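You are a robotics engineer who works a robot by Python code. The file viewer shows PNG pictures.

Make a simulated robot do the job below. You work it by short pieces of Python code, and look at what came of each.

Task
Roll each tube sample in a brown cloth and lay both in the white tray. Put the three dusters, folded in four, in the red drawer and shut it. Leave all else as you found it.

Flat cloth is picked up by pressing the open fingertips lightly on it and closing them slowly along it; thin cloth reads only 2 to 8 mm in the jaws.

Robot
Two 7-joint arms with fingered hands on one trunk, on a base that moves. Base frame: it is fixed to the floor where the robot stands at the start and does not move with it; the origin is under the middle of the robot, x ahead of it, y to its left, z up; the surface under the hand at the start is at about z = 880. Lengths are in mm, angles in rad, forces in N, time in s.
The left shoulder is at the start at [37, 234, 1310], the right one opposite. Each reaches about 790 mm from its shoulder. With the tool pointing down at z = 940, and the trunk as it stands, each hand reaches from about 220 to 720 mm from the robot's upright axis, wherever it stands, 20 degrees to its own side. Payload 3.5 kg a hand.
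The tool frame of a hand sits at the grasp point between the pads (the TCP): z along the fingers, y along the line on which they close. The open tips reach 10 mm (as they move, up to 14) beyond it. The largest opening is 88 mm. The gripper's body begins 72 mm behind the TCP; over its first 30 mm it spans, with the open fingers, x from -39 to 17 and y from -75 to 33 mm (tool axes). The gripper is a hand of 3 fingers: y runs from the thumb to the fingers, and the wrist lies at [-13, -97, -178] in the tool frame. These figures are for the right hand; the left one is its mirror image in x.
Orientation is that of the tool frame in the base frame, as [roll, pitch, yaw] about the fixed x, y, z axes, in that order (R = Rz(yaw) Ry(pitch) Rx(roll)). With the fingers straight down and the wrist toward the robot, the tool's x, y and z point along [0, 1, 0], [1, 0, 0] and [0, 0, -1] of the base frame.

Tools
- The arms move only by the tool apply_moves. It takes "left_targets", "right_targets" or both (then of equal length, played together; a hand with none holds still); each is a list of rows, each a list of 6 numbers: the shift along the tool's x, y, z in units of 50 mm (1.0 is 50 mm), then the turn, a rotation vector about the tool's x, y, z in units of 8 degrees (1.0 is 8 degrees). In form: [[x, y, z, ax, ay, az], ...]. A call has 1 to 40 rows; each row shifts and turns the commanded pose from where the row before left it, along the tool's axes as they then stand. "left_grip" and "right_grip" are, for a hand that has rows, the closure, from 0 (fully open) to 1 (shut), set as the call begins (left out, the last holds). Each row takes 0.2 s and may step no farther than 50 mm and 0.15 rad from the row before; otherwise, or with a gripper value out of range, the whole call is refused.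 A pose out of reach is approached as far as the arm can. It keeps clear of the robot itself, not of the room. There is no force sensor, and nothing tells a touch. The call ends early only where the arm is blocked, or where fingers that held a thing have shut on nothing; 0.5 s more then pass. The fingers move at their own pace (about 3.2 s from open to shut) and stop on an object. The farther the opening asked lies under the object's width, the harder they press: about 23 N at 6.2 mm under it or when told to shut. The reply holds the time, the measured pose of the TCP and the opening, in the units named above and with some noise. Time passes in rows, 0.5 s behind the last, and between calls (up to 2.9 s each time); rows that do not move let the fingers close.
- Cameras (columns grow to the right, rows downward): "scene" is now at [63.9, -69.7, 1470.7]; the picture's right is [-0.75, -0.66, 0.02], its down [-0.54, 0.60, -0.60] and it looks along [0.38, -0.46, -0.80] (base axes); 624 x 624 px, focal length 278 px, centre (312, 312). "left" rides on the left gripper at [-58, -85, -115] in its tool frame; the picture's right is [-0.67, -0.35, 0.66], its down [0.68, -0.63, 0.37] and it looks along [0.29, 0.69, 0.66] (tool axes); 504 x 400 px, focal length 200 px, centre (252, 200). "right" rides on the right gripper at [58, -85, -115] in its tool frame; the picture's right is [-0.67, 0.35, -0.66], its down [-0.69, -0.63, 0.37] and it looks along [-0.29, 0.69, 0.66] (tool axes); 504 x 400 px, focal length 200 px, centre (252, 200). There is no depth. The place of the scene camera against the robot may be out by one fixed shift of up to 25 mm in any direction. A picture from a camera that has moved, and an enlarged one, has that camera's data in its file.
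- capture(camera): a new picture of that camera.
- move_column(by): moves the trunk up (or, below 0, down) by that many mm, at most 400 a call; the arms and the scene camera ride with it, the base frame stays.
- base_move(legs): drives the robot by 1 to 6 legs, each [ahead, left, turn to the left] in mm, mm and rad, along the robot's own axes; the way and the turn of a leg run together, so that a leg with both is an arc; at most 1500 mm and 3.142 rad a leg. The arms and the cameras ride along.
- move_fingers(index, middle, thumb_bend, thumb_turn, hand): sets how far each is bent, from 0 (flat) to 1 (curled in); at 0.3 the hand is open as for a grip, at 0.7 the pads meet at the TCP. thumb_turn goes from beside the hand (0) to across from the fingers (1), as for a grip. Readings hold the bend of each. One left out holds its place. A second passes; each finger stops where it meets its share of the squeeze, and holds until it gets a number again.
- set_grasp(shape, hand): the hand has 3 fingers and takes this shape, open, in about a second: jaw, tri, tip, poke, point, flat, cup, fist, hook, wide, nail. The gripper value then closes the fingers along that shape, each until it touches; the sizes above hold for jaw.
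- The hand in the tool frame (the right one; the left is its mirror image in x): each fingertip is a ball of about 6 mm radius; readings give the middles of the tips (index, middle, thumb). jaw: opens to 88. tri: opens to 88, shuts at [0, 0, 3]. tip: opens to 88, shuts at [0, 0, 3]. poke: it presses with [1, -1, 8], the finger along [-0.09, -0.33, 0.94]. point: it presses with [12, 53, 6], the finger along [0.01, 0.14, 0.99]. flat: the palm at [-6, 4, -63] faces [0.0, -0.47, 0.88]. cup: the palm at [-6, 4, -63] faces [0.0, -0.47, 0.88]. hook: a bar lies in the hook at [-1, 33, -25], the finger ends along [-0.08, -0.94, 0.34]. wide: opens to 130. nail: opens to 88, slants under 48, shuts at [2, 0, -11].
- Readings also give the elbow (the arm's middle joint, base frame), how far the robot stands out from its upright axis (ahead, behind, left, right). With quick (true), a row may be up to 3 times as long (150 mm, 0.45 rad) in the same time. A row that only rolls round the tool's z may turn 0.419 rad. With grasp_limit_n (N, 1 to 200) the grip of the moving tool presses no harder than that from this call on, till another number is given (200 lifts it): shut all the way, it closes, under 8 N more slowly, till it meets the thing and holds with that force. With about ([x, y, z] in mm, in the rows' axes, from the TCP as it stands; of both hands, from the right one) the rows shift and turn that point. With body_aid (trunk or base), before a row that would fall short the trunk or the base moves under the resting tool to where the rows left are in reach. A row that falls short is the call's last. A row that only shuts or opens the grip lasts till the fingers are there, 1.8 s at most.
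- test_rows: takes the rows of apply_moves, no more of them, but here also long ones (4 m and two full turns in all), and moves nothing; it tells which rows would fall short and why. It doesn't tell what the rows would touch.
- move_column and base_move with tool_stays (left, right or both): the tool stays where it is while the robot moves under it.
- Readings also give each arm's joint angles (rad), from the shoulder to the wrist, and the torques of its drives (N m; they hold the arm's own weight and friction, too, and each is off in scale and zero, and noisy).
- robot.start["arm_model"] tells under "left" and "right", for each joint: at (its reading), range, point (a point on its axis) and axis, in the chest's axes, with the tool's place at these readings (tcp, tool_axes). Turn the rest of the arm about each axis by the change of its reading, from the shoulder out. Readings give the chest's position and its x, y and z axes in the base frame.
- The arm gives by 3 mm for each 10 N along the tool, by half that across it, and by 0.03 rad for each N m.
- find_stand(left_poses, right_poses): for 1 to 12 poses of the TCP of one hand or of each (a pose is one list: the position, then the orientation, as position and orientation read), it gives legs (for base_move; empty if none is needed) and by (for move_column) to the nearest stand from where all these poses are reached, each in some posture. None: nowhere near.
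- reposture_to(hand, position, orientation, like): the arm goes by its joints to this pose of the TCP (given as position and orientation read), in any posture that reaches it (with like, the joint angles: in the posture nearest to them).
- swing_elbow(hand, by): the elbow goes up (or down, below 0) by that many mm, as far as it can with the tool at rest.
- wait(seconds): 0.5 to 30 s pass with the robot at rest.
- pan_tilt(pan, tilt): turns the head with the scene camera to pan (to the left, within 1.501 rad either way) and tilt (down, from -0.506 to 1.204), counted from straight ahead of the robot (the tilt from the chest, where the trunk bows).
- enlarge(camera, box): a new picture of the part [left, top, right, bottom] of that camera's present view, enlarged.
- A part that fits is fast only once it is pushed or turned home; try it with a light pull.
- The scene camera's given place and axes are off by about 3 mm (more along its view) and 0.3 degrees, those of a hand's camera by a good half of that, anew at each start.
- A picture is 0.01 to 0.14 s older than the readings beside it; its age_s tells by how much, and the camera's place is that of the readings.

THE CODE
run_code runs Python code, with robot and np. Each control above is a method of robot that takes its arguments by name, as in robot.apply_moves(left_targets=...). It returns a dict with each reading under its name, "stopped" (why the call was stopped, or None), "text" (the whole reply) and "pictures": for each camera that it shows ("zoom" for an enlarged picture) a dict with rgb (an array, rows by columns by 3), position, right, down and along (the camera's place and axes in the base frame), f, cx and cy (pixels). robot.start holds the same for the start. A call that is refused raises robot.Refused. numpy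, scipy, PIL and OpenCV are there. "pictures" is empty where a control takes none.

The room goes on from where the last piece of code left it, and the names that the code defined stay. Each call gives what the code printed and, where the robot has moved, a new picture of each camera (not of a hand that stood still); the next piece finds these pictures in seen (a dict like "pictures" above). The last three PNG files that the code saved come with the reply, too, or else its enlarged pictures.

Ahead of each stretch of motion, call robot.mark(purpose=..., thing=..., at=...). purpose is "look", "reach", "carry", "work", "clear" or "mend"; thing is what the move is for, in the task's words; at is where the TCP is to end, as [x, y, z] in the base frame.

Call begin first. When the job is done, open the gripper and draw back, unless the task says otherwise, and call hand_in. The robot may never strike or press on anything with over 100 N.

Request:
begin()

```text
The code runs in /workdir/runs/start0.
clock: 0.0
left_position: [560.6, -11.9, 1122.7]
left_orientation: [3.14, -0.004, 1.569]
left_grip_width: 87.6
left_shape: jaw
left_bend: [0.3, 0.3, 0.3, 0.97]
left_fingertips: [[-4.3, 48.5, 2.7], [9.0, 50.0, 3.4], [0.5, -50.1, 0.6]]
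left_joint angles: [1.705, 0.515, -1.525, 1.421, 1.524, -1.419, 1.808]
left_joint torques: [14.5, 4.33, 5.8, -0.89, -0.36, 0.03, -0.04]
left_elbow: [336.0, 256.0, 1353.0]
right_position: [299.2, -359.5, 1024.3]
right_orientation: [-3.142, -0.002, 1.571]
right_grip_width: 87.6
right_shape: jaw
right_bend: [0.3, 0.3, 0.3, 0.97]
right_fingertips: [[5.4, 49.2, 1.6], [-9.5, 49.8, 3.2], [0.1, -50.3, 0.6]]
right_joint angles: [-0.52, 2.147, -0.143, 2.468, 0.415, -0.682, 2.053]
right_joint torques: [4.16, 5.87, 3.12, 0.07, -0.19, -0.09, 0.08]
right_elbow: [74.0, -502.0, 1427.0]
trunk travel left (down, up): [-363.0, 92.0]
robot x, y, heading: [1.0, -3.6, -0.001]
stands out: [620.0, 230.0, 320.0, 580.0]
chest position: [-20.3, -1.8, 1288.5]
chest axes: [[0.9997, 0.0001, -0.0257], [0.0, 1.0, 0.0014], [0.0257, -0.0014, 0.9997]]
head pan, tilt: [-0.85, 0.913]
at 0 s; pictures: scene, right, left
```

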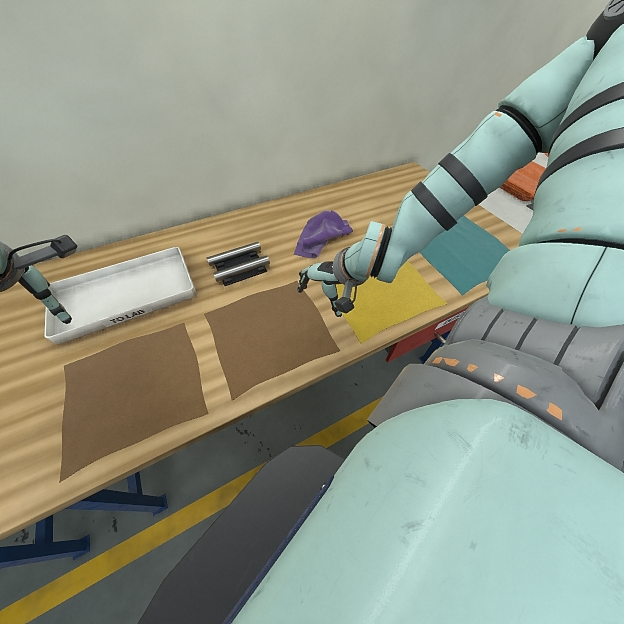

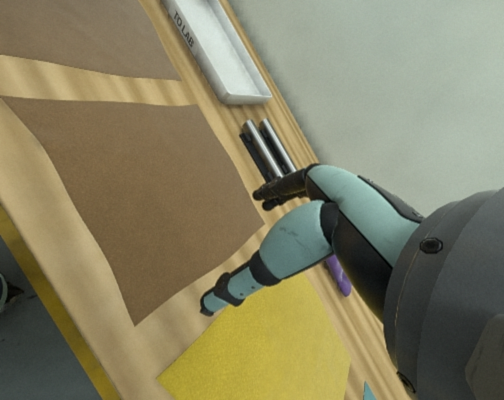

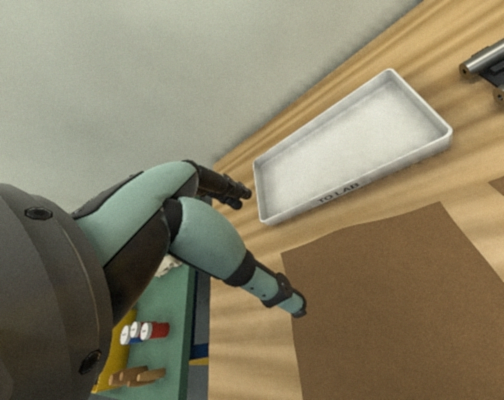

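```python
import json
print(robot.start.keys())
print(robot.start['arm_model'])
for k,v in robot.start['pictures'].items():
    print(k,{a:b for a,b in v.items() if a!='rgb'})
r=robot.enlarge(camera='scene',box=[180,200,380,400])
r=robot.enlarge(camera='scene',box=[370,140,600,370])
r=robot.enlarge(camera='scene',box=[20,230,270,480])
print(r['text'])
```

```text
dict_keys(['stopped', 'text', 'clock', 'left_position', 'left_orientation', 'left_grip_width', 'left_shape', 'left_bend', 'left_fingertips', 'left_joint angles', 'left_joint torques', 'left_elbow', 'right_position', 'right_orientation', 'right_grip_width', 'right_shape', 'right_bend', 'right_fingertips', 'right_joint angles', 'right_joint torques', 'right_elbow', 'trunk travel left (down, up)', 'robot x, y, heading', 'stands out', 'chest position', 'chest axes', 'head pan, tilt', 'pictures', 'arm_model'])
{'left': {'at': [1.70484, 0.51487, -1.52577, 1.42087, 1.52437, -1.41965, 1.80851], 'range': [[-1.15192, 2.96706], [-0.40143, 2.56563], [-2.56563, 2.56563], [0.03491, 2.51327], [-2.86234, 2.86234], [-2.86234, 2.86234], [-3.00197, 3.00197]], 'point': [[37.5, 174.8, 0.9], [57.2, 235.6, 22.4], [144.6, 250.5, 39.5], [354.6, 257.8, 73.2], [413.1, 182.6, 62.5], [480.8, 4.0, 26.3], [515.1, 4.0, -16.6]], 'axis': [[0.0005, -0.9558, -0.2942], [-0.1355, -0.2915, 0.9469], [-0.9679, -0.1654, -0.1894], [0.1449, 0.2489, -0.9576], [-0.3478, 0.9189, 0.1862], [-0.9694, 0.2048, -0.1354], [-0.6249, 0.0004, 0.7807]], 'slides': [False, False, False, False, False, False, False], 'tcp': [582.8, -8.7, -148.6], 'tool_axes': [[0.0009, 1.0, 0.0003], [0.9996, -0.0009, 0.0293], [0.0293, 0.0003, -0.9996]]}, 'right': {'at': [-0.51993, 2.14606, -0.14259, 2.46859, 0.41591, -0.6826, 2.05233], 'range': [[-1.15192, 2.96706], [-0.40143, 2.56563], [-2.56563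, 2.56563], [0.03491, 2.51327], [-2.86234, 2.86234], [-2.86234, 2.86234], [-3.00197, 3.00197]], 'point': [[37.5, -171.2, 1.4], [27.6, -237.8, 4.0], [39.7, -314.5, 50.2], [90.8, -499.7, 141.5], [146.7, -471.7, 68.7], [222.3, -369.0, -78.0], [256.6, -369.1, -121.0]], 'axis': [[-0.0006, -0.9549, 0.2969], [-0.8688, 0.1475, 0.4727], [0.134, -0.849, 0.5112], [0.5954, 0.4813, 0.6433], [0.3891, 0.5279, -0.755], [0.9121, 0.4005, 0.0876], [0.624, -0.0013, -0.7815]], 'slides': [False, False, False, False, False, False, False], 'tcp': [324.2, -356.6, -253.1], 'tool_axes': [[0.0007, 1.0, -0.0011], [0.9996, -0.0007, 0.028], [0.028, -0.0012, -0.9996]]}}
scene {'position': array([  63.9,  -69.7, 1470.7]), 'right': array([-0.7507, -0.6604,  0.0183]), 'down': array([-0.5382,  0.5952, -0.5967]), 'along': array([ 0.3831, -0.4578, -0.8023]), 'f': 278.0, 'cx': 312.0, 'cy': 312.0, 'age_s': 0.037}
right {'position': array([ 214.2, -302.3, 1139.4]), 'right': array([ 0.3467, -0.6719,  0.6545]), 'down': array([-0.6287, -0.6843, -0.3694]), 'along': array([ 0.696 , -0.2833, -0.6597]), 'f': 200.4, 'cx': 252.0, 'cy': 200.0, 'age_s': 0.046}
left {'position': array([ 474.9,  -70.2, 1237.1]), 'right': array([-0.3466, -0.6668, -0.6598]), 'down': array([-0.6278,  0.6875, -0.3649]), 'along': array([ 0.6969,  0.2878, -0.6569]), 'f': 200.4, 'cx': 252.0, 'cy': 200.0, 'age_s': 0.024}
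2.50 times; it has an f, cx and cy of its own
at 0 s; pictures: 002_zoom.png, 003_zoom.png, 004_zoom.png
```

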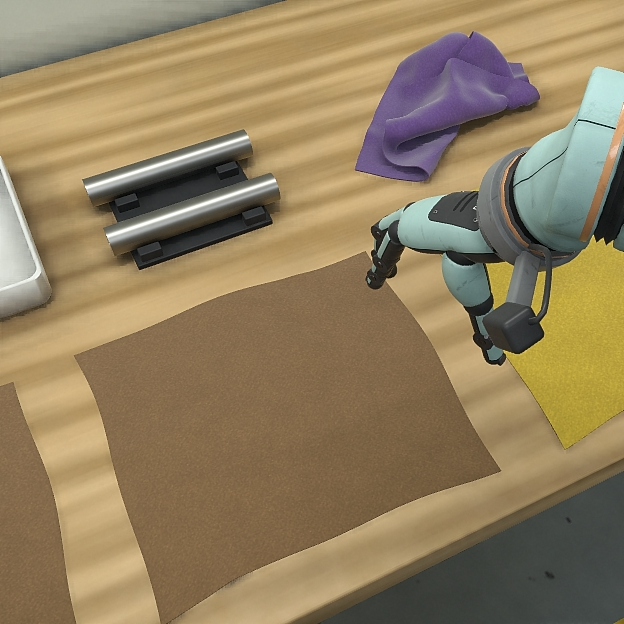

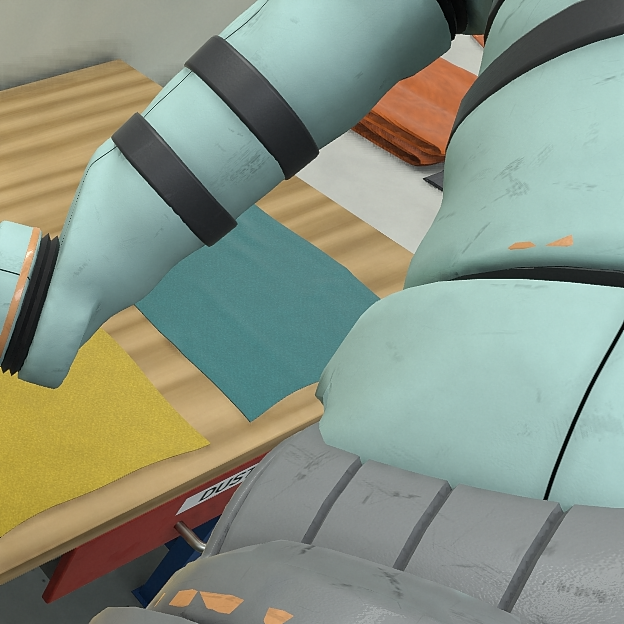

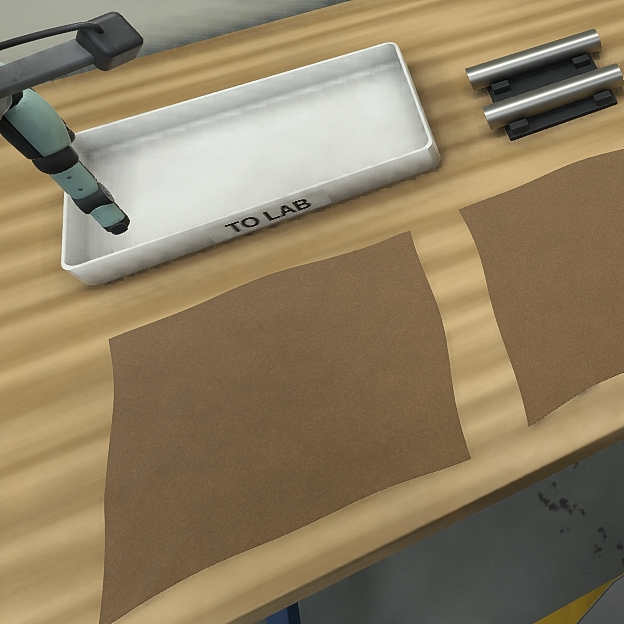

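```python
import numpy as np, cv2
from PIL import Image, ImageDraw
from scipy.spatial.transform import Rotation as Rot
np.set_printoptions(precision=2,suppress=True,linewidth=160)
def ray(p,u,v):
    d=np.array(p['along'])+np.array(p['right'])*(u-p['cx'])/p['f']+np.array(p['down'])*(v-p['cy'])/p['f']
    return d/np.linalg.norm(d)
def bp(p,u,v,z=880):
    d=ray(p,u,v); o=np.array(p['position'])
    return o+d*(z-o[2])/d[2]
def proj(p,X):
    X=np.asarray(X,float)-np.array(p['position'])
    zc=X@np.array(p['along'])
    return np.stack([p['cx']+p['f']*(X@np.array(p['right']))/zc,p['cy']+p['f']*(X@np.array(p['down']))/zc],-1)
def tri(obs):
    A=np.zeros((3,3));b=np.zeros(3)
    for p,u,v in obs:
        d=ray(p,u,v);M=np.eye(3)-np.outer(d,d);A+=M;b+=M@np.array(p['position'])
    X=np.linalg.solve(A,b)
    res=[np.linalg.norm(np.cross(X-np.array(p['position']),ray(p,u,v))) for p,u,v in obs]
    return X,np.array(res)
def ortho(p,xr,yr,z=880,s=1.0,name=None,grid=50):
    # picture: up=+x, right=-y
    xs=np.arange(xr[1],xr[0],-1/s); ys=np.arange(yr[1],yr[0],-1/s)
    Y,X=np.meshgrid(ys,xs)
    P=np.stack([X,Y,np.full_like(X,z)],-1)
    uv=proj(p,P).astype(np.float32)
    zc=(P-np.array(p['position']))@np.array(p['along'])
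    uv[zc<=0]=-100
    im=cv2.remap(np.ascontiguousarray(p['rgb']),uv[...,0]-0.5,uv[...,1]-0.5,cv2.INTER_CUBIC)
    if name:
        I=Image.fromarray(im);d=ImageDraw.Draw(I,'RGBA')
        if grid:
            for x in np.arange(np.ceil(xr[0]/grid)*grid,xr[1],grid):
                r=(xr[1]-x)*s;d.line([(0,r),(I.width,r)],fill=(0,255,255,70));d.text((2,r),str(int(x)),fill=(255,0,0,255))
            for y in np.arange(np.ceil(yr[0]/grid)*grid,yr[1],grid):
                c=(yr[1]-y)*s;d.line([(c,0),(c,I.height)],fill=(0,255,255,70));d.text((c+1,2),str(int(y)),fill=(255,0,0,255))
        I.save(name)
    return im
S0=robot.start['pictures']
ortho(S0['scene'],(100,900),(-1300,400),880,0.8,'o1.png',100);
ortho(S0['left'],(100,900),(-600,600),880,0.8,'o2.png',100);
ortho(S0['right'],(100,900),(-900,300),880,0.8,'o3.png',100);
```

```text
at 0 s; pictures: o1.png, o2.png, o3.png
```

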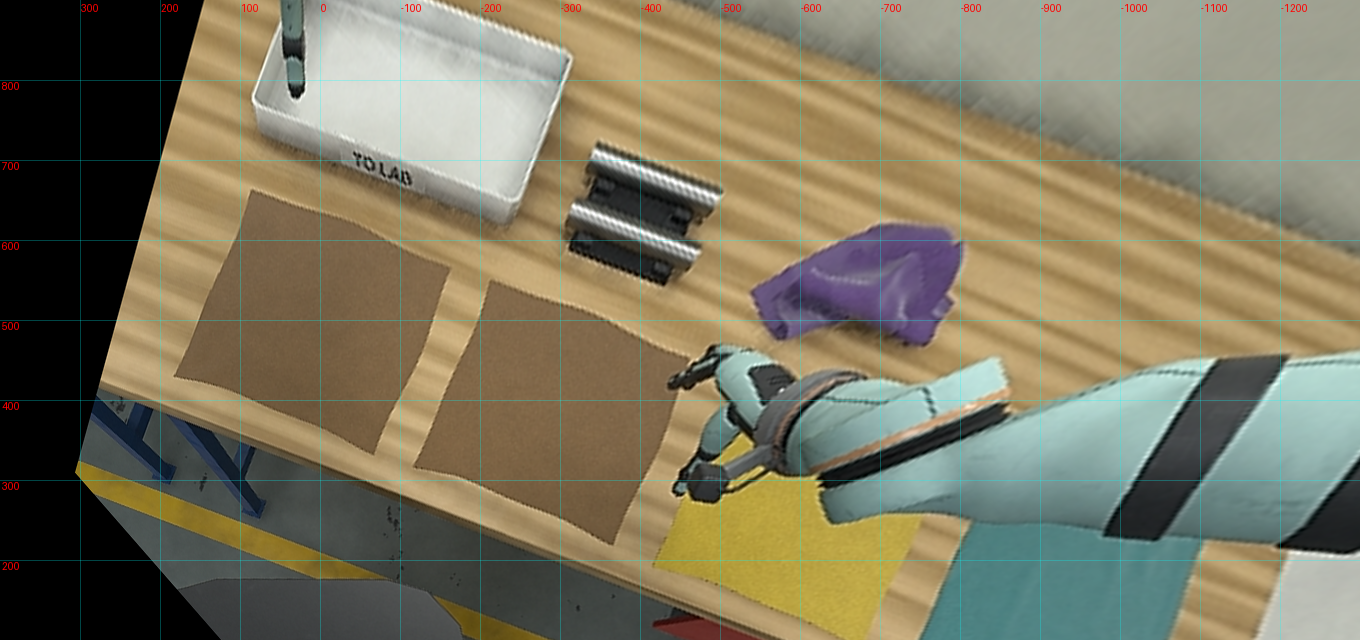

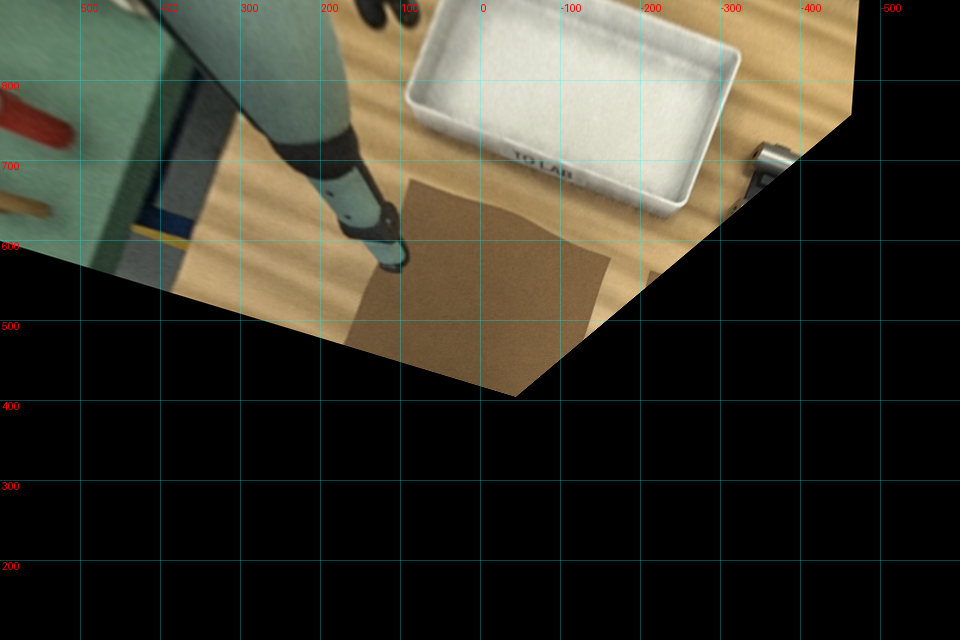

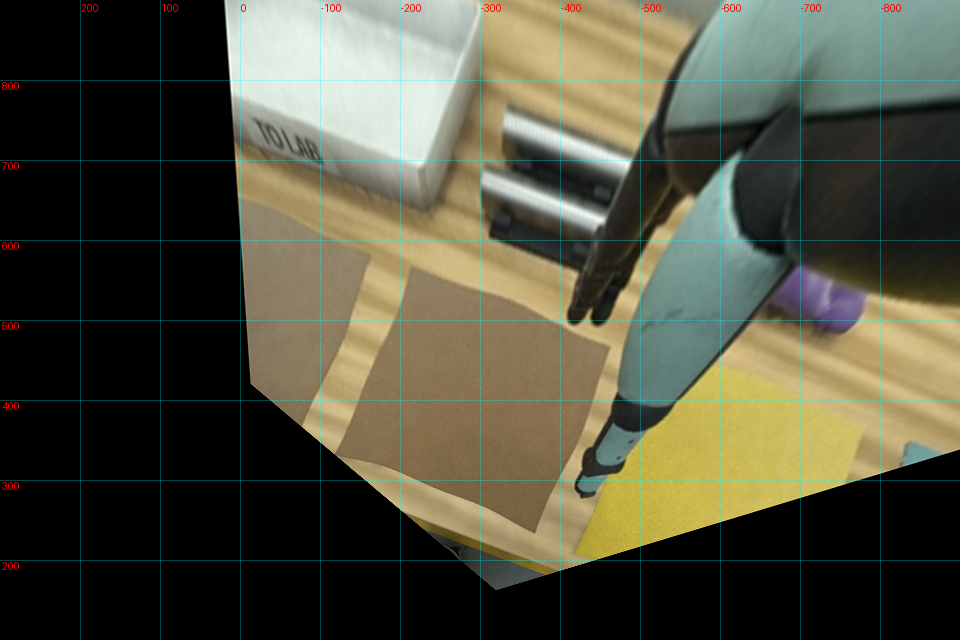

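```python
def zoom(cam,box):
    r=robot.enlarge(camera=cam,box=[int(b) for b in box]); return r['pictures']['zoom']
Za=zoom('scene',[190,215,294,319])
Zb=zoom('right',[170,70,330,230])
Zc=zoom('left',[384,30,504,230])
for z in (Za,Zb,Zc): print(z['rgb'].shape,z['f'],z['cx'],z['cy'])
```

```text
(624, 624, 3) 1668.3 732.0 582.0
(400, 504, 3) 500.9 257.0 325.0
(400, 504, 3) 400.7 0.0 340.0
at 0 s; pictures: 005_zoom.png, 006_zoom.png, 007_zoom.png
```

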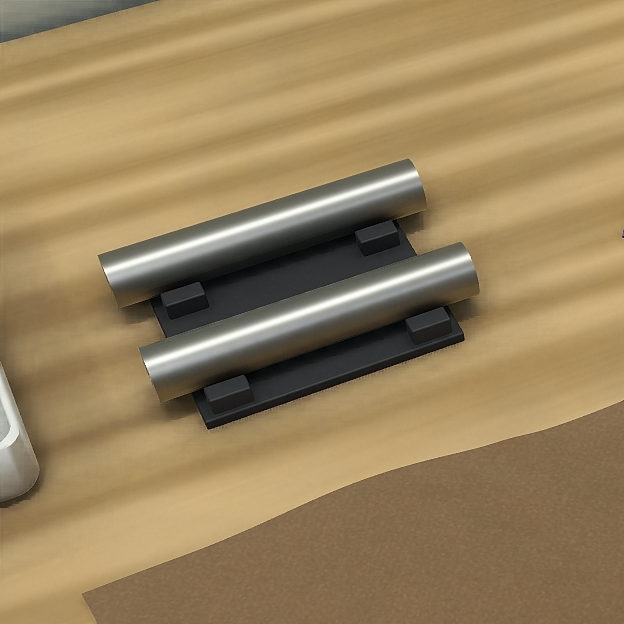

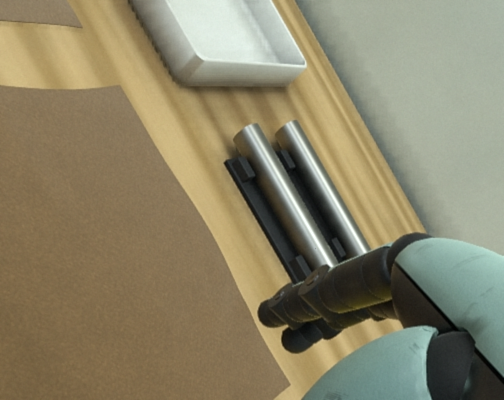

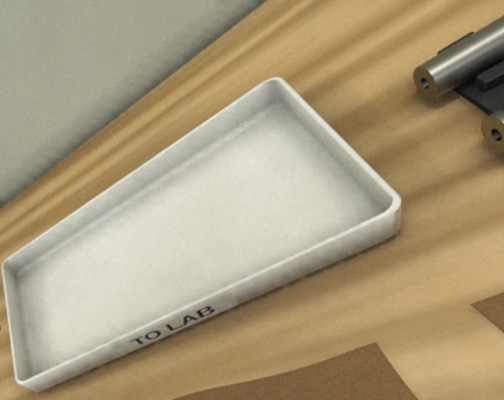

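```python
pts={'c2FL':((82,593),(120,86),(471,303)),'farL':((110,280),(286,128),(425,81)),'nearL':((150,374),(245,133),(496,133))}
for k,(a,b,c) in pts.items():
    X,res=tri([(Zb,*b),(Zc,*c)])
    d=ray(Za,*a); o=Za['position']; off=(X-o)-((X-o)@d)*d
    print(k,X,res,'scene miss',off, 'scene@z',bp(Za,*a,z=X[2]))
print(tri([(Zb,82,28),(Zc,376,343)]))
print('tube right ends', bp(Za,418,185,905),bp(Za,471,268,905))
print('tube left ends', bp(Za,110,280,905),bp(Za,150,374,905))
print('dia',np.hypot(98-122,256-306)/Za['f']*((bp(Za,110,280,905)-Za['position'])@Za['along']))
print('tray rim near right', tri([(Zb,190,58),(Zc,397,203)]), 'far right',tri([(Zb,304,65),(Zc,277,79)]))
```

```text
c2FL [ 563.84 -213.34  881.57] [1.02 1.02] scene miss [7.86 0.29 6.42] scene@z [ 550.67 -212.08  881.57]
farL [ 694.94 -328.78  901.59] [0.01 0.01] scene miss [7.01 2.97 6.25] scene@z [ 681.15 -328.91  901.59]
nearL [ 630.25 -304.41  900.16] [0.13 0.13] scene miss [7.17 2.14 6.07] scene@z [ 617.19 -304.06  900.16]
(array([ 577.82, -163.9 ,  881.56]), array([1.39, 1.39]))
tube right ends [ 619.98 -474.65  905.  ] [ 555.29 -450.59  905.  ]
tube left ends [ 677.45 -327.35  905.  ] [ 612.5  -302.07  905.  ]
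dia 26.82382329062989
tray rim near right (array([ 628.21, -233.33,  911.24]), array([3.96, 3.96])) far right (array([ 791.91, -297.45,  916.75]), array([0., 0.]))
at 0 s; pictures: none, as the robot has not moved
```

```python
sc=S0['scene']
# table front edge direction
e=[bp(sc,*q,881) for q in [(0,533),(215,427),(380,345),(470,301)]]
print(np.array(e))
Zd=zoom('scene',[0,380,240,620])
Ze=zoom('scene',[360,270,500,410])
```

```text
[[ 426.56  274.22  881.  ]
 [ 299.89  -59.17  881.  ]
 [ 155.95 -442.18  881.  ]
 [  46.81 -727.25  881.  ]]
at 0 s; pictures: 008_zoom.png, 009_zoom.png
```

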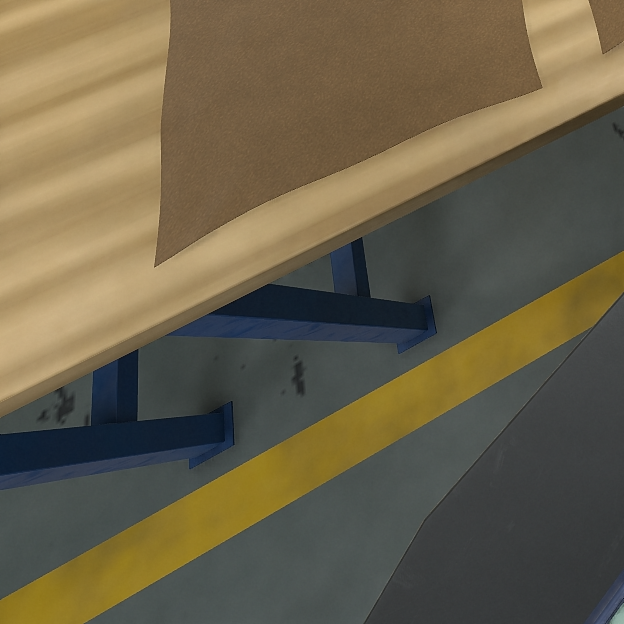

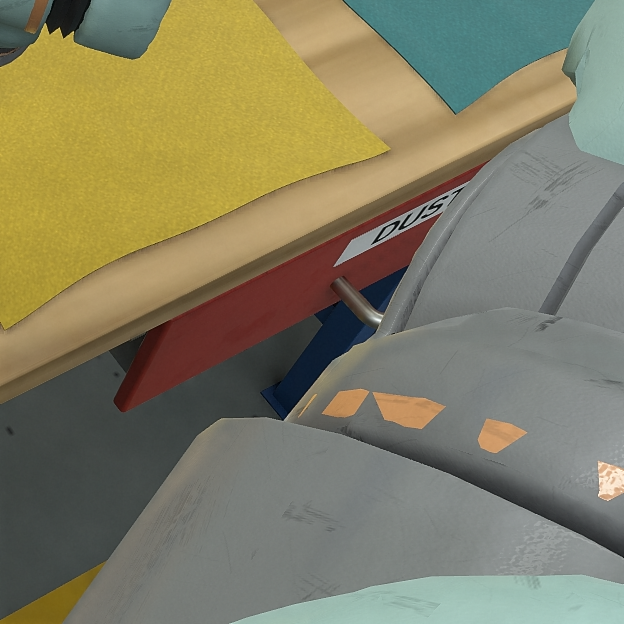

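```python
TH=-np.arctan2(426.56-46.81,274.22+727.25); print(TH)
Rt=Rot.from_euler('z',TH).as_matrix()   # table axes in base
def T2B(p): return Rt@np.asarray(p,float)
def B2T(p): return Rt.T@np.asarray(p,float)
SOFF=np.array([8.,1.5,6.])
def fixs(p):
    q=dict(p); q['position']=np.array(p['position'])+SOFF; return q
for n,q in [('footA',(437,333)),('footA2',(398,353)),('footB',(234,445)),('footB2',(190,469))]:
    print(n,B2T(bp(fixs(Zd),*q,0)))
print('footR',B2T(bp(fixs(Ze),261,392,0)))
for z in (200,300,400):
    print('base outline',z,[bp(fixs(sc),*q,z)[:2] for q in [(140,620),(163,580),(265,465),(290,447),(325,446)]])
print('edge',[B2T(bp(fixs(sc),*q,881)) for q in [(0,533),(215,427),(380,345),(470,301)]])
for n,q in dict(c1=[(65,365),(185,323),(208,413),(60,483)],c2=[(204,313),(298,281),(340,351),(232,400)],yel=[(344,318),(361,343),(447,304)],teal=[(462,295),(420,253)],tray=[(45,337),(194,288),(179,247)]).items():
    print(n,[B2T(bp(fixs(sc),*a,881 if n!='tray' else 916))[:2] for a in q])
for q in [(418,185),(110,280),(471,268),(150,374)]: print(B2T(bp(fixs(Za),*q,901)))
AM=robot.start['arm_model']
def fk_chest(h,q,full=False):
    m=AM[h];R=np.eye(3);t=np.zeros(3);P=[]
    for i in range(7):
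        a=np.array(m['axis'][i]);a=a/np.linalg.norm(a);p=np.array(m['point'][i])
        P.append(R@p+t)
        Ri=Rot.from_rotvec(a*(q[i]-m['at'][i])).as_matrix()
        t=R@(p-Ri@p)+t;R=R@Ri
    pos=R@np.array(m['tcp'])+t; Ro=R@np.array(m['tool_axes']).T
    return (pos,Ro,np.array(P)) if full else (pos,Ro)
for h in ('left','right'):
    m=AM[h];P=np.array(m['point']);A=np.array(m['tool_axes'])
    print(h,np.linalg.norm(np.diff(P,axis=0),axis=1),'j6,j7 pts in tool',(P[4:]-m['tcp'])@A.T,'axis7',A@m['axis'][6])
```

```text
-0.36244128686288307
footA [401.65 468.62   0.  ]
footA2 [403.78 529.79   0.  ]
footB [401.87 769.81   0.  ]
footB2 [402.26 829.35   0.  ]
footR [ 460.2  -980.59    0.  ]
base outline 200 [array([289.44, 460.09]), array([317.25, 364.27]), array([312.66, -89.12]), array([ 283.4 , -204.22]), array([ 175.74, -304.75])]
base outline 300 [array([272.4 , 418.71]), array([298.03, 330.39]), array([293.8 , -87.48]), array([ 266.83, -193.56]), array([ 167.6 , -286.23])]
base outline 400 [array([255.36, 377.33]), array([278.82, 296.52]), array([274.95, -85.84]), array([ 250.27, -182.91]), array([ 159.47, -267.7 ])]
edge [array([310.78, 416.46, 881.  ]), array([310.54,  56.19, 881.  ]), array([ 311.76, -357.14,  881.  ]), array([ 310.78, -665.48,  881.  ])]
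c1 [array([602.55, 321.21]), array([595.49,  51.64]), array([344.58,  61.14]), array([345.18, 330.29])]
c2 [array([605.  ,   0.17]), array([ 595.78, -271.57]), array([ 342.86, -260.56]), array([347.9 ,   8.25])]
yel [array([ 422.03, -321.12]), array([ 338.07, -318.5 ]), array([ 332.32, -599.92])]
teal [array([ 337.12, -661.91]), array([ 528.36, -673.7 ])]
tray [array([672.67, 340.02]), array([668.51,  -0.37]), array([852.32,  -0.68])]
[ 766.68 -222.96  901.  ]
[768.21 -62.06 901.  ]
[ 696.43 -223.41  901.  ]
[697.28 -61.44 901.  ]
left [ 67.43  90.29 212.81  95.87 194.4   54.93] j6,j7 pts in tool [[ 191.21 -163.62 -215.93]
 [  12.66  -96.85 -177.81]
 [  12.68  -63.82 -133.93]] axis7 [ 0.  -0.6 -0.8]
right [ 67.38  90.35 212.71  95.96 194.38  55.  ] j6,j7 pts in tool [[-115.58 -168.34 -326.5 ]
 [ -12.66  -96.95 -177.87]
 [ -12.69  -63.87 -133.92]] axis7 [-0.   0.6  0.8]
at 0 s; pictures: none, as the robot has not moved
```

```python
from scipy.optimize import least_squares
R0=np.array([[0,1,0],[1,0,0],[0,0,-1.]]).T
def ori(lean=0,yaw=0,side=0):
    # table-frame orientation; lean>0: fingers point away (+y tool side); yaw about vertical; side: tilt about the closing line
    return Rot.from_euler('z',yaw,degrees=True).as_matrix()@Rot.from_euler('y',-lean,degrees=True).as_matrix()@Rot.from_euler('x',side,degrees=True).as_matrix()@R0
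ST=dict(robot.start)
def chest_T(st=None):
    st=st or ST
    return B2T(st['chest position']),Rt.T@np.array(st['chest axes']).T
def ik(h,pos,R,cp,cR,q0=None,n=6,seed=0):
    m=AM[h];lo,hi=np.array(m['range']).T
    pc=cR.T@(np.asarray(pos,float)-cp);Rc=cR.T@R
    rng=np.random.default_rng(seed);out=[]
    for k in range(n):
        qi=np.array(q0 if q0 is not None else m['at']) if k==0 else lo+(hi-lo)*rng.uniform(.15,.85,7)
        qi=np.clip(qi,lo+.02,hi-.02)
        def f(q):
            p,Ro=fk_chest(h,q)
            return np.r_[p-pc,200*Rot.from_matrix(Ro@Rc.T).as_rotvec(),0.3*(q-qi)]
        s=least_squares(f,qi,bounds=(lo+.01,hi-.01),max_nfev=60)
        out.append((np.linalg.norm(s.fun[:6]),s.x))
        if out[-1][0]<1: break
    return min(out,key=lambda a:a[0])
def eul(R): return list(Rot.from_matrix(Rt@R).as_euler('xyz'))
def pose6(p,R): return [float(a) for a in list(T2B(p))+eul(R)]
cR0=np.array(robot.start['chest axes']).T
for U0,V0,dz in [(0,30,0),(50,30,0),(50,30,-80)]:
    cp=np.array([U0-21,V0+2,1288.5+dz]);print(U0,V0,dz)
    for n,h,p,R in [('tubeN','right',(697,-142,903),ori(15)),('tubeF','right',(767,-142,903),ori(25)),('lay1','right',(430,190,900),ori(0,20)),('lay1','right',(430,190,900),ori(0,0)),('pinch1R','right',(365,100,890),ori(0)),('pinch1L','left',(365,280,890),ori(0)),('flat1','left',(360,190,860),ori(24)),('flat1e','left',(580,190,860),ori(24)),('tray','left',(795,170,905),ori(25))]:
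        e,q=ik(h,p,R,cp,cR0);print('  ',n,h,round(e,1),q)
print(robot.find_stand(right_poses=[pose6((697,-142,903),ori(15)),pose6((767,-142,903),ori(20)),pose6((430,190,900),ori(0))],left_poses=[pose6((360,190,860),ori(24)),pose6((795,170,905),ori(20))])['text'])
```

```text
0 30 0
   tubeN right 0.0 [ 1.02  0.3  -0.88  0.54  0.51 -0.55  0.94]
   tubeF right 44.0 [1.18 0.01 1.69 0.2  2.85 0.03 2.01]
   lay1 right 0.0 [ 1.72 -0.13 -2.15  1.2   1.19 -0.82  2.13]
   lay1 right 0.0 [ 0.99 -0.15 -1.22  1.09  2.85  1.66 -2.2 ]
   pinch1R right 0.0 [ 1.    0.2  -1.5   1.66  2.85  1.87 -1.99]
   pinch1L left 0.0 [ 0.99  1.19 -1.75  2.16  0.47 -1.19  2.16]
   flat1 left 0.0 [ 0.91  0.76 -1.95  2.02  0.19 -1.84  2.75]
   flat1e left 0.0 [ 1.1   0.6  -1.8   1.3   0.15 -1.02  2.4 ]
   tray left 72.0 [ 1.2   0.15 -1.57  0.2   0.17 -0.24  1.81]
50 30 0
   tubeN right 0.0 [ 0.87  0.5  -0.96  1.05  0.44 -0.81  1.27]
   tubeF right 0.2 [ 1.1   0.17 -1.03  0.21 -0.06 -0.22  1.46]
   lay1 right 0.0 [ 1.48 -0.01 -1.85  1.39  1.03 -1.23  2.16]
   lay1 right 0.0 [ 1.01 -0.1  -1.38  1.28  2.85  1.81 -2.09]
   pinch1R right 0.0 [ 1.08  0.17 -1.65  1.78  2.85  1.98 -1.84]
   pinch1L left 0.0 [ 0.95  1.22 -1.83  2.29  0.38 -1.31  2.28]
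   flat1 left 0.0 [ 0.82  0.76 -1.98  2.11  0.17 -2.01  2.81]
   flat1e left 0.0 [ 1.08  0.67 -1.83  1.52  0.16 -1.22  2.49]
   tray left 28.1 [ 1.18  0.13 -1.59  0.2   0.22 -0.26  1.79]
50 30 -80
   tubeN right 0.0 [ 1.31  0.74 -1.62  1.29  0.73 -0.83  1.74]
   tubeF right 0.0 [ 1.02  0.45 -0.91  0.86  0.34 -0.67  1.23]
   lay1 right 0.0 [ 1.8   0.04 -1.89  1.57  1.24 -1.16  2.24]
   lay1 right 0.0 [ 2.4  -0.39 -2.35  1.44  1.87 -0.61  2.43]
   pinch1R right 0.0 [ 1.19  0.22 -1.51  1.96  2.85  2.23 -2.  ]
   pinch1L left 0.0 [ 1.25  1.36 -1.96  2.5   0.56 -1.35  2.3 ]
   flat1 left 0.0 [ 0.85  0.89 -1.85  2.39  0.3  -2.14  2.69]
   flat1e left 0.0 [ 1.16  0.83 -1.72  1.78  0.32 -1.31  2.35]
   tray left 0.0 [ 1.36  0.25 -1.86  0.39  0.79 -0.36  1.59]
legs: None
by: None
at 0 s; pictures: scene
```

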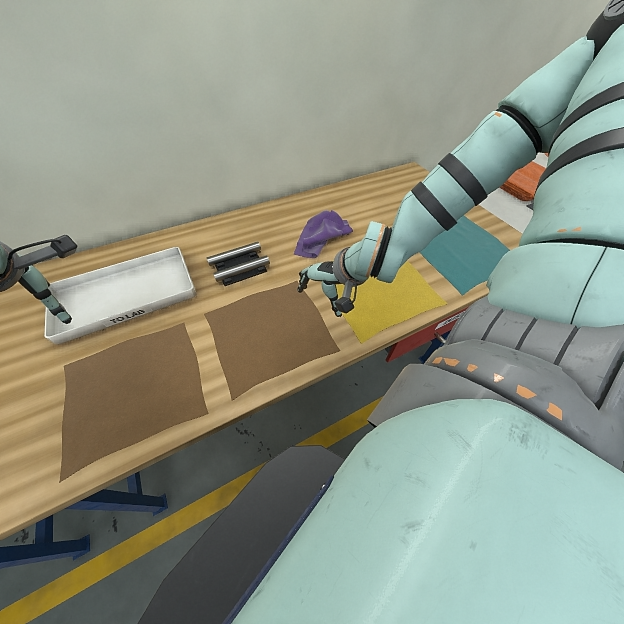

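```python
CMD={}
def upd(r):
    for k,v in r.items():
        if k not in('pictures','text','stopped'): ST[k]=v
    if r.get('stopped'): print('STOPPED:',r['stopped'])
    return r
def meas(h):
    return B2T(ST[h+'_position']),Rt.T@Rot.from_euler('xyz',ST[h+'_orientation']).as_matrix()
def sync(h=None):
    for k in ([h] if h else ['left','right']): CMD[k]=meas(k)
def base_T():
    x,y,t=ST['robot x, y, heading'];p=B2T([x,y,0]);return p[0],p[1],t-TH
def leg_to(U,V,dh=0.):
    u,v,t=base_T();turn=dh-t
    d=np.array([U-u,V-v]);a=-(t+turn/2)
    d=np.array([[np.cos(a),-np.sin(a)],[np.sin(a),np.cos(a)]])@d/np.sinc(turn/2/np.pi)
    return [float(d[0]),float(d[1]),float(turn)]
def mark(p,thing,at): robot.mark(purpose=p,thing=thing,at=[float(a) for a in T2B(at)])
def show():
    print('base',np.array(base_T()),'chest',chest_T()[0],'bow',round(np.degrees(np.arcsin(-chest_T()[1][2,0])),1),'t',ST['clock'],'out',ST['stands out'])
    for h in('left','right'):
        p,R=meas(h);print(h,p,'z',R[:,2],'y',R[:,1],'w',ST[h+'_grip_width'],'q',np.array(ST[h+'_joint angles']),'elb',B2T(ST[h+'_elbow']))
mark('reach','tube sample',(697,-142,960))
r=upd(robot.base_move(legs=[leg_to(40,100)]))
r=upd(robot.pan_tilt(pan=0.0,tilt=0.95))
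show();sync()
```

```text
base [ 36.04 105.21  -0.01] chest [  18.07  101.82 1288.5 ] bow 1.5 t 3.6 out [620.0, 250.0, 320.0, 580.0]
left [ 599.04   87.37 1122.9 ] z [-0.  0. -1.] y [ 1.   -0.01 -0.  ] w 87.6 q [ 1.71  0.51 -1.52  1.42  1.53 -1.42  1.81] elb [ 376.03  356.49 1353.  ]
right [ 334.83 -258.58 1024.4 ] z [-0.  0. -1.] y [ 1.   -0.01 -0.  ] w 87.6 q [-0.51  2.15 -0.15  2.47  0.41 -0.68  2.05] elb [ 108.32 -398.48 1427.  ]
at 4 s; pictures: scene, right, left
```

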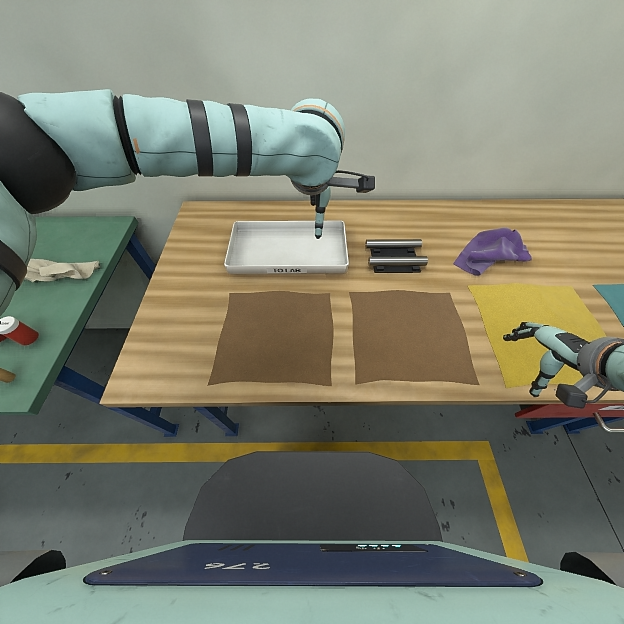

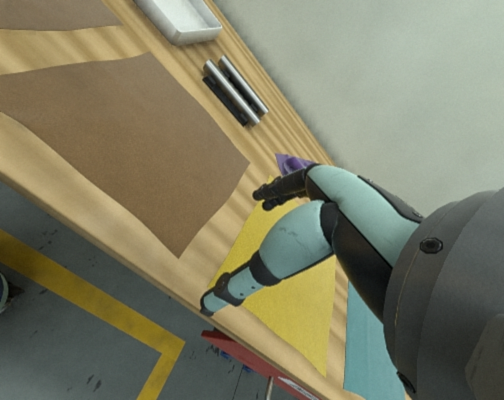

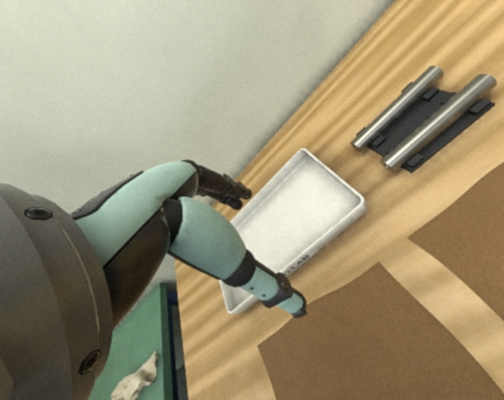

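```python
SOFF=np.zeros(3)   # in table axes (robot is square to the table from now on)
def tf(p,scene=False):
    q=dict(p)
    for k in('position','right','down','along'): q[k]=B2T(p[k])
    if scene: q['position']=q['position']+SOFF
    return q
def zoom(cam,box):
    r=robot.enlarge(camera=cam,box=[int(round(b)) for b in box]); return tf(r['pictures']['zoom'],cam=='scene')
def cap(cam):
    r=robot.capture(camera=cam); return tf(r['pictures'][cam],cam=='scene')
Za=zoom('scene',[310,210,470,370])
Zb=zoom('right',[90,10,290,170])
Zc=zoom('left',[300,50,504,280])
```

```text
at 4 s; pictures: 015_zoom.png, 016_zoom.png, 017_zoom.png
```

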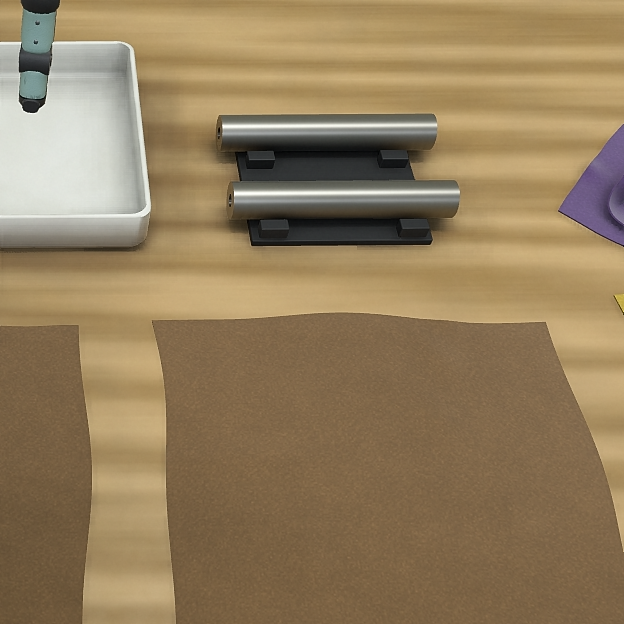

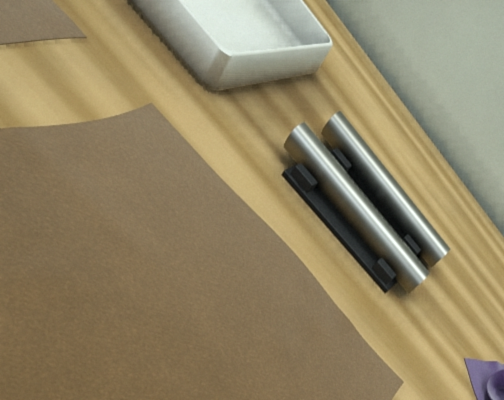

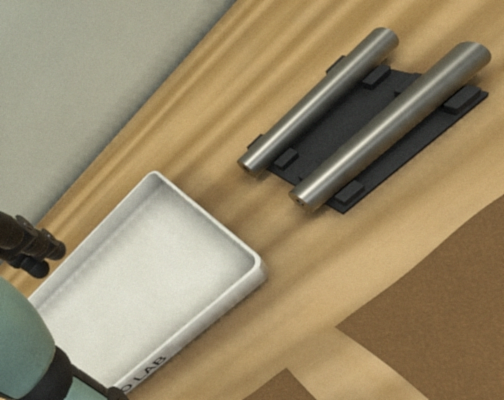

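```python
pts={'c2FL':((152,320.5),(153,102),(335,327)),'c1FR':((78.5,325),(87,37),(287,367)),'farL':((219.5,133),(331,123),(248,169)),'nearL':((230.5,200),(294,135),(303,202)),'rackNL':((250.5,241),(282,174),(342,210)),'rackNR':((432,240),(388,291),(487,91))}
for k,(a,b,c) in pts.items():
    X,res=tri([(Zb,*b),(Zc,*c)])
    d=ray(Za,*a); o=Za['position']; off=(X-o)-((X-o)@d)*d
    print(k,X,res,'scene miss',off, 'scene@z',bp(Za,*a,z=X[2]))
print(bp(Zb,403,381,881),bp(Za,546,322,881))
print(bp(Za,458,198,900),bp(Za,435,132,900))
print(bp(Za,340,180.5,900),bp(Za,340,218,900),(218-180.5)/Za['f']*((bp(Za,340,199,900)-Za['position'])@Za['along']))
def orthoT(p,ur,vr,z=881,s=1.0,name='o.png',grid=50): return ortho(p,ur,vr,z,s,name,grid)
Zs=zoom('scene',[190,170,500,480])
orthoT(Zs,(280,900),(-350,400),881,1.4);
```

```text
c2FL [601.99   0.3  884.19] [1.91 1.91] scene miss [8.29 1.99 6.18] scene@z [588.84  -0.61 884.19]
c1FR [598.55  50.59 883.4 ] [1.25 1.25] scene miss [7.84 1.45 6.  ] scene@z [586.03  49.66 883.4 ]
farL [764.02 -61.8  902.43] [0.8 0.8] scene miss [5.12 2.8  4.84] scene@z [753.56 -63.2  902.43]
nearL [693.62 -62.01 902.94] [0.62 0.62] scene miss [5.56 2.13 4.83] scene@z [683.32 -62.74 902.94]
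rackNL [672.69 -77.65 882.94] [0.63 0.63] scene miss [6.11 1.81 5.01] scene@z [662.02 -77.93 882.94]
rackNR [ 671.65 -206.09  885.54] [0.28 0.28] scene miss [7.79 4.17 4.88] scene@z [ 659.41 -207.67  885.54]
[ 601.03 -267.53  881.  ] [ 587.6  -270.97  881.  ]
[ 686.66 -228.01  900.  ] [ 755.78 -227.26  900.  ]
[ 705.11 -146.06  900.  ] [ 667.82 -139.33  900.  ] 27.05823048757331
at 4 s; pictures: o.png
```

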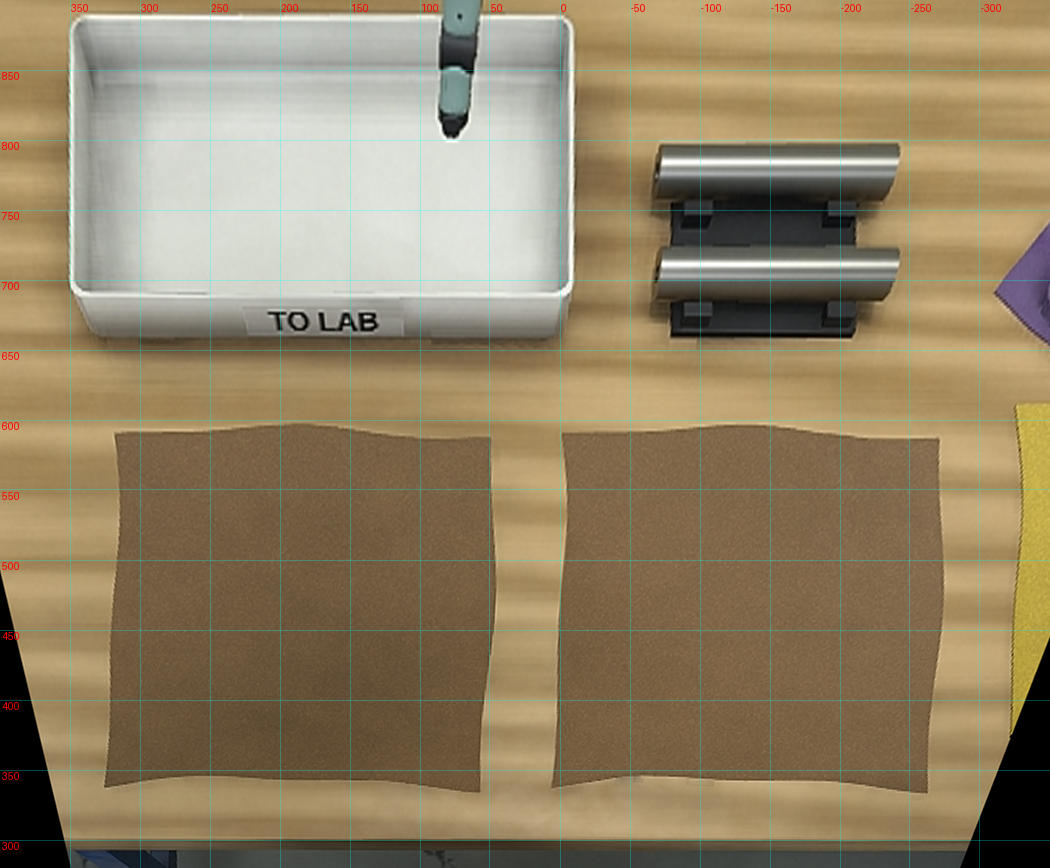

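```python
def tips(h):
    p,R=meas(h); return p+np.array(ST[h+'_fingertips'])@R.T
def annot(p,pts,name,r=6):
    I=Image.fromarray(p['rgb']).copy();d=ImageDraw.Draw(I)
    for X in pts:
        u,v=proj(p,X);zc=(np.array(X)-p['position'])@p['along'];rr=r*p['f']/zc
        d.ellipse([u-rr,v-rr,u+rr,v+rr],outline=(255,0,0))
    I.save(name)
Z1=zoom('scene',[490,305,594,409]);Z2=zoom('scene',[270,150,374,254]);Z3=zoom('right',[120,150,320,330])
annot(Z1,tips('right'),'a1.png');annot(Z2,tips('left'),'a2.png');annot(Z3,tips('right'),'a3.png')
```

```text
at 4 s; pictures: a1.png, a2.png, a3.png
```

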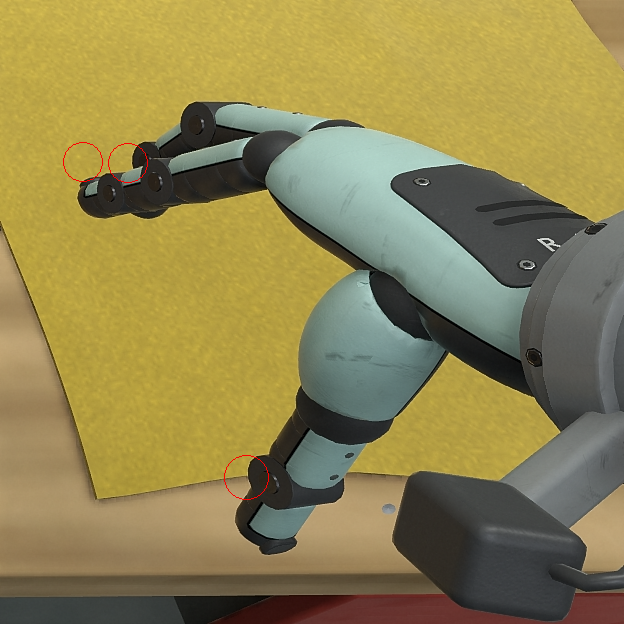

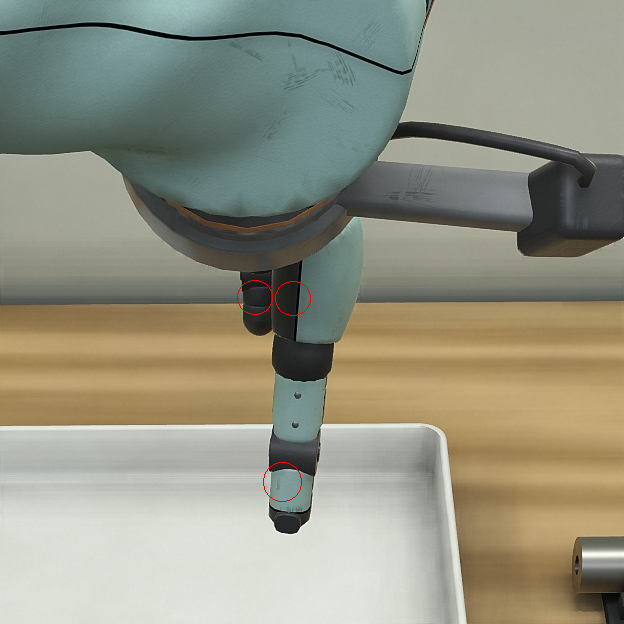

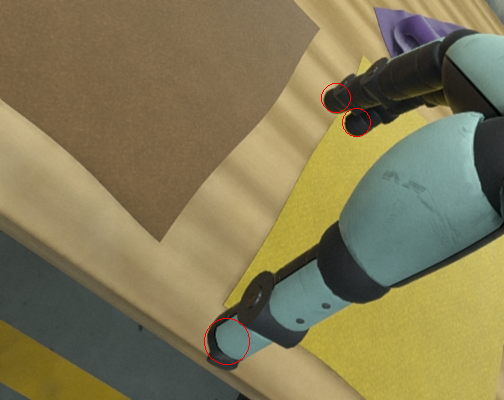

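```python
tr=tips('right');tl=tips('left')
obs=[(Z1,tr[0],(98,197)),(Z1,tr[1],(148,199)),(Z1,tr[2],(260,517)),(Z2,tl[2],(288,513)),(Z2,tl[1],(260,318)),
     (Za,bp(Zb,153,102,882),(152,320.5)),(Za,bp(Zc,335,327,882),(152,320.5)),(Za,bp(Zc,287,367,882),(78.5,325)),(Za,np.array([693.6,-62,902.9]),(230.5,200)),(Za,np.array([764,-61.8,902.4]),(219.5,133))]
def f(o):
    out=[]
    for p,X,uv in obs:
        d=ray(p,*uv);w=X-p['position']-o;out+=list(w-(w@d)*d)
    return np.array(out)
s=least_squares(f,np.zeros(3));print(s.x,s.fun.reshape(-1,3))
SOFF=s.x.copy()
Zs=zoom('scene',[190,170,500,480]);Za=zoom('scene',[310,210,470,370])
print('c2 NR',bp(Z3,160,241,881.5),bp(cap('scene'),479,384,881.5))
print([bp(Za,*q,901) for q in [(230.5,200),(458,198),(219.5,133),(435,132)]])
orthoT(Zs,(280,900),(-350,400),881,1.4);
```

```text
[10.72  1.76  1.66] [[ 0.25 -0.35  0.42]
 [ 0.91  0.64 -0.04]
 [-0.52 -1.11  0.73]
 [ 0.74 -0.28  0.88]
 [-0.45 -0.09 -0.66]
 [ 2.6   0.7   1.92]
 [-0.7   1.04 -0.73]
 [-0.64  0.43 -0.54]
 [-1.19 -0.8  -0.94]
 [-0.99 -0.18 -1.04]]
c2 NR [ 348.46 -261.57  881.5 ] [ 347.56 -260.71  881.5 ]
[array([697.57, -62.02, 901.  ]), array([ 698.03, -226.63,  901.  ]), array([767.68, -62.33, 901.  ]), array([ 767.23, -225.88,  901.  ])]
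at 4 s; pictures: o.png
```

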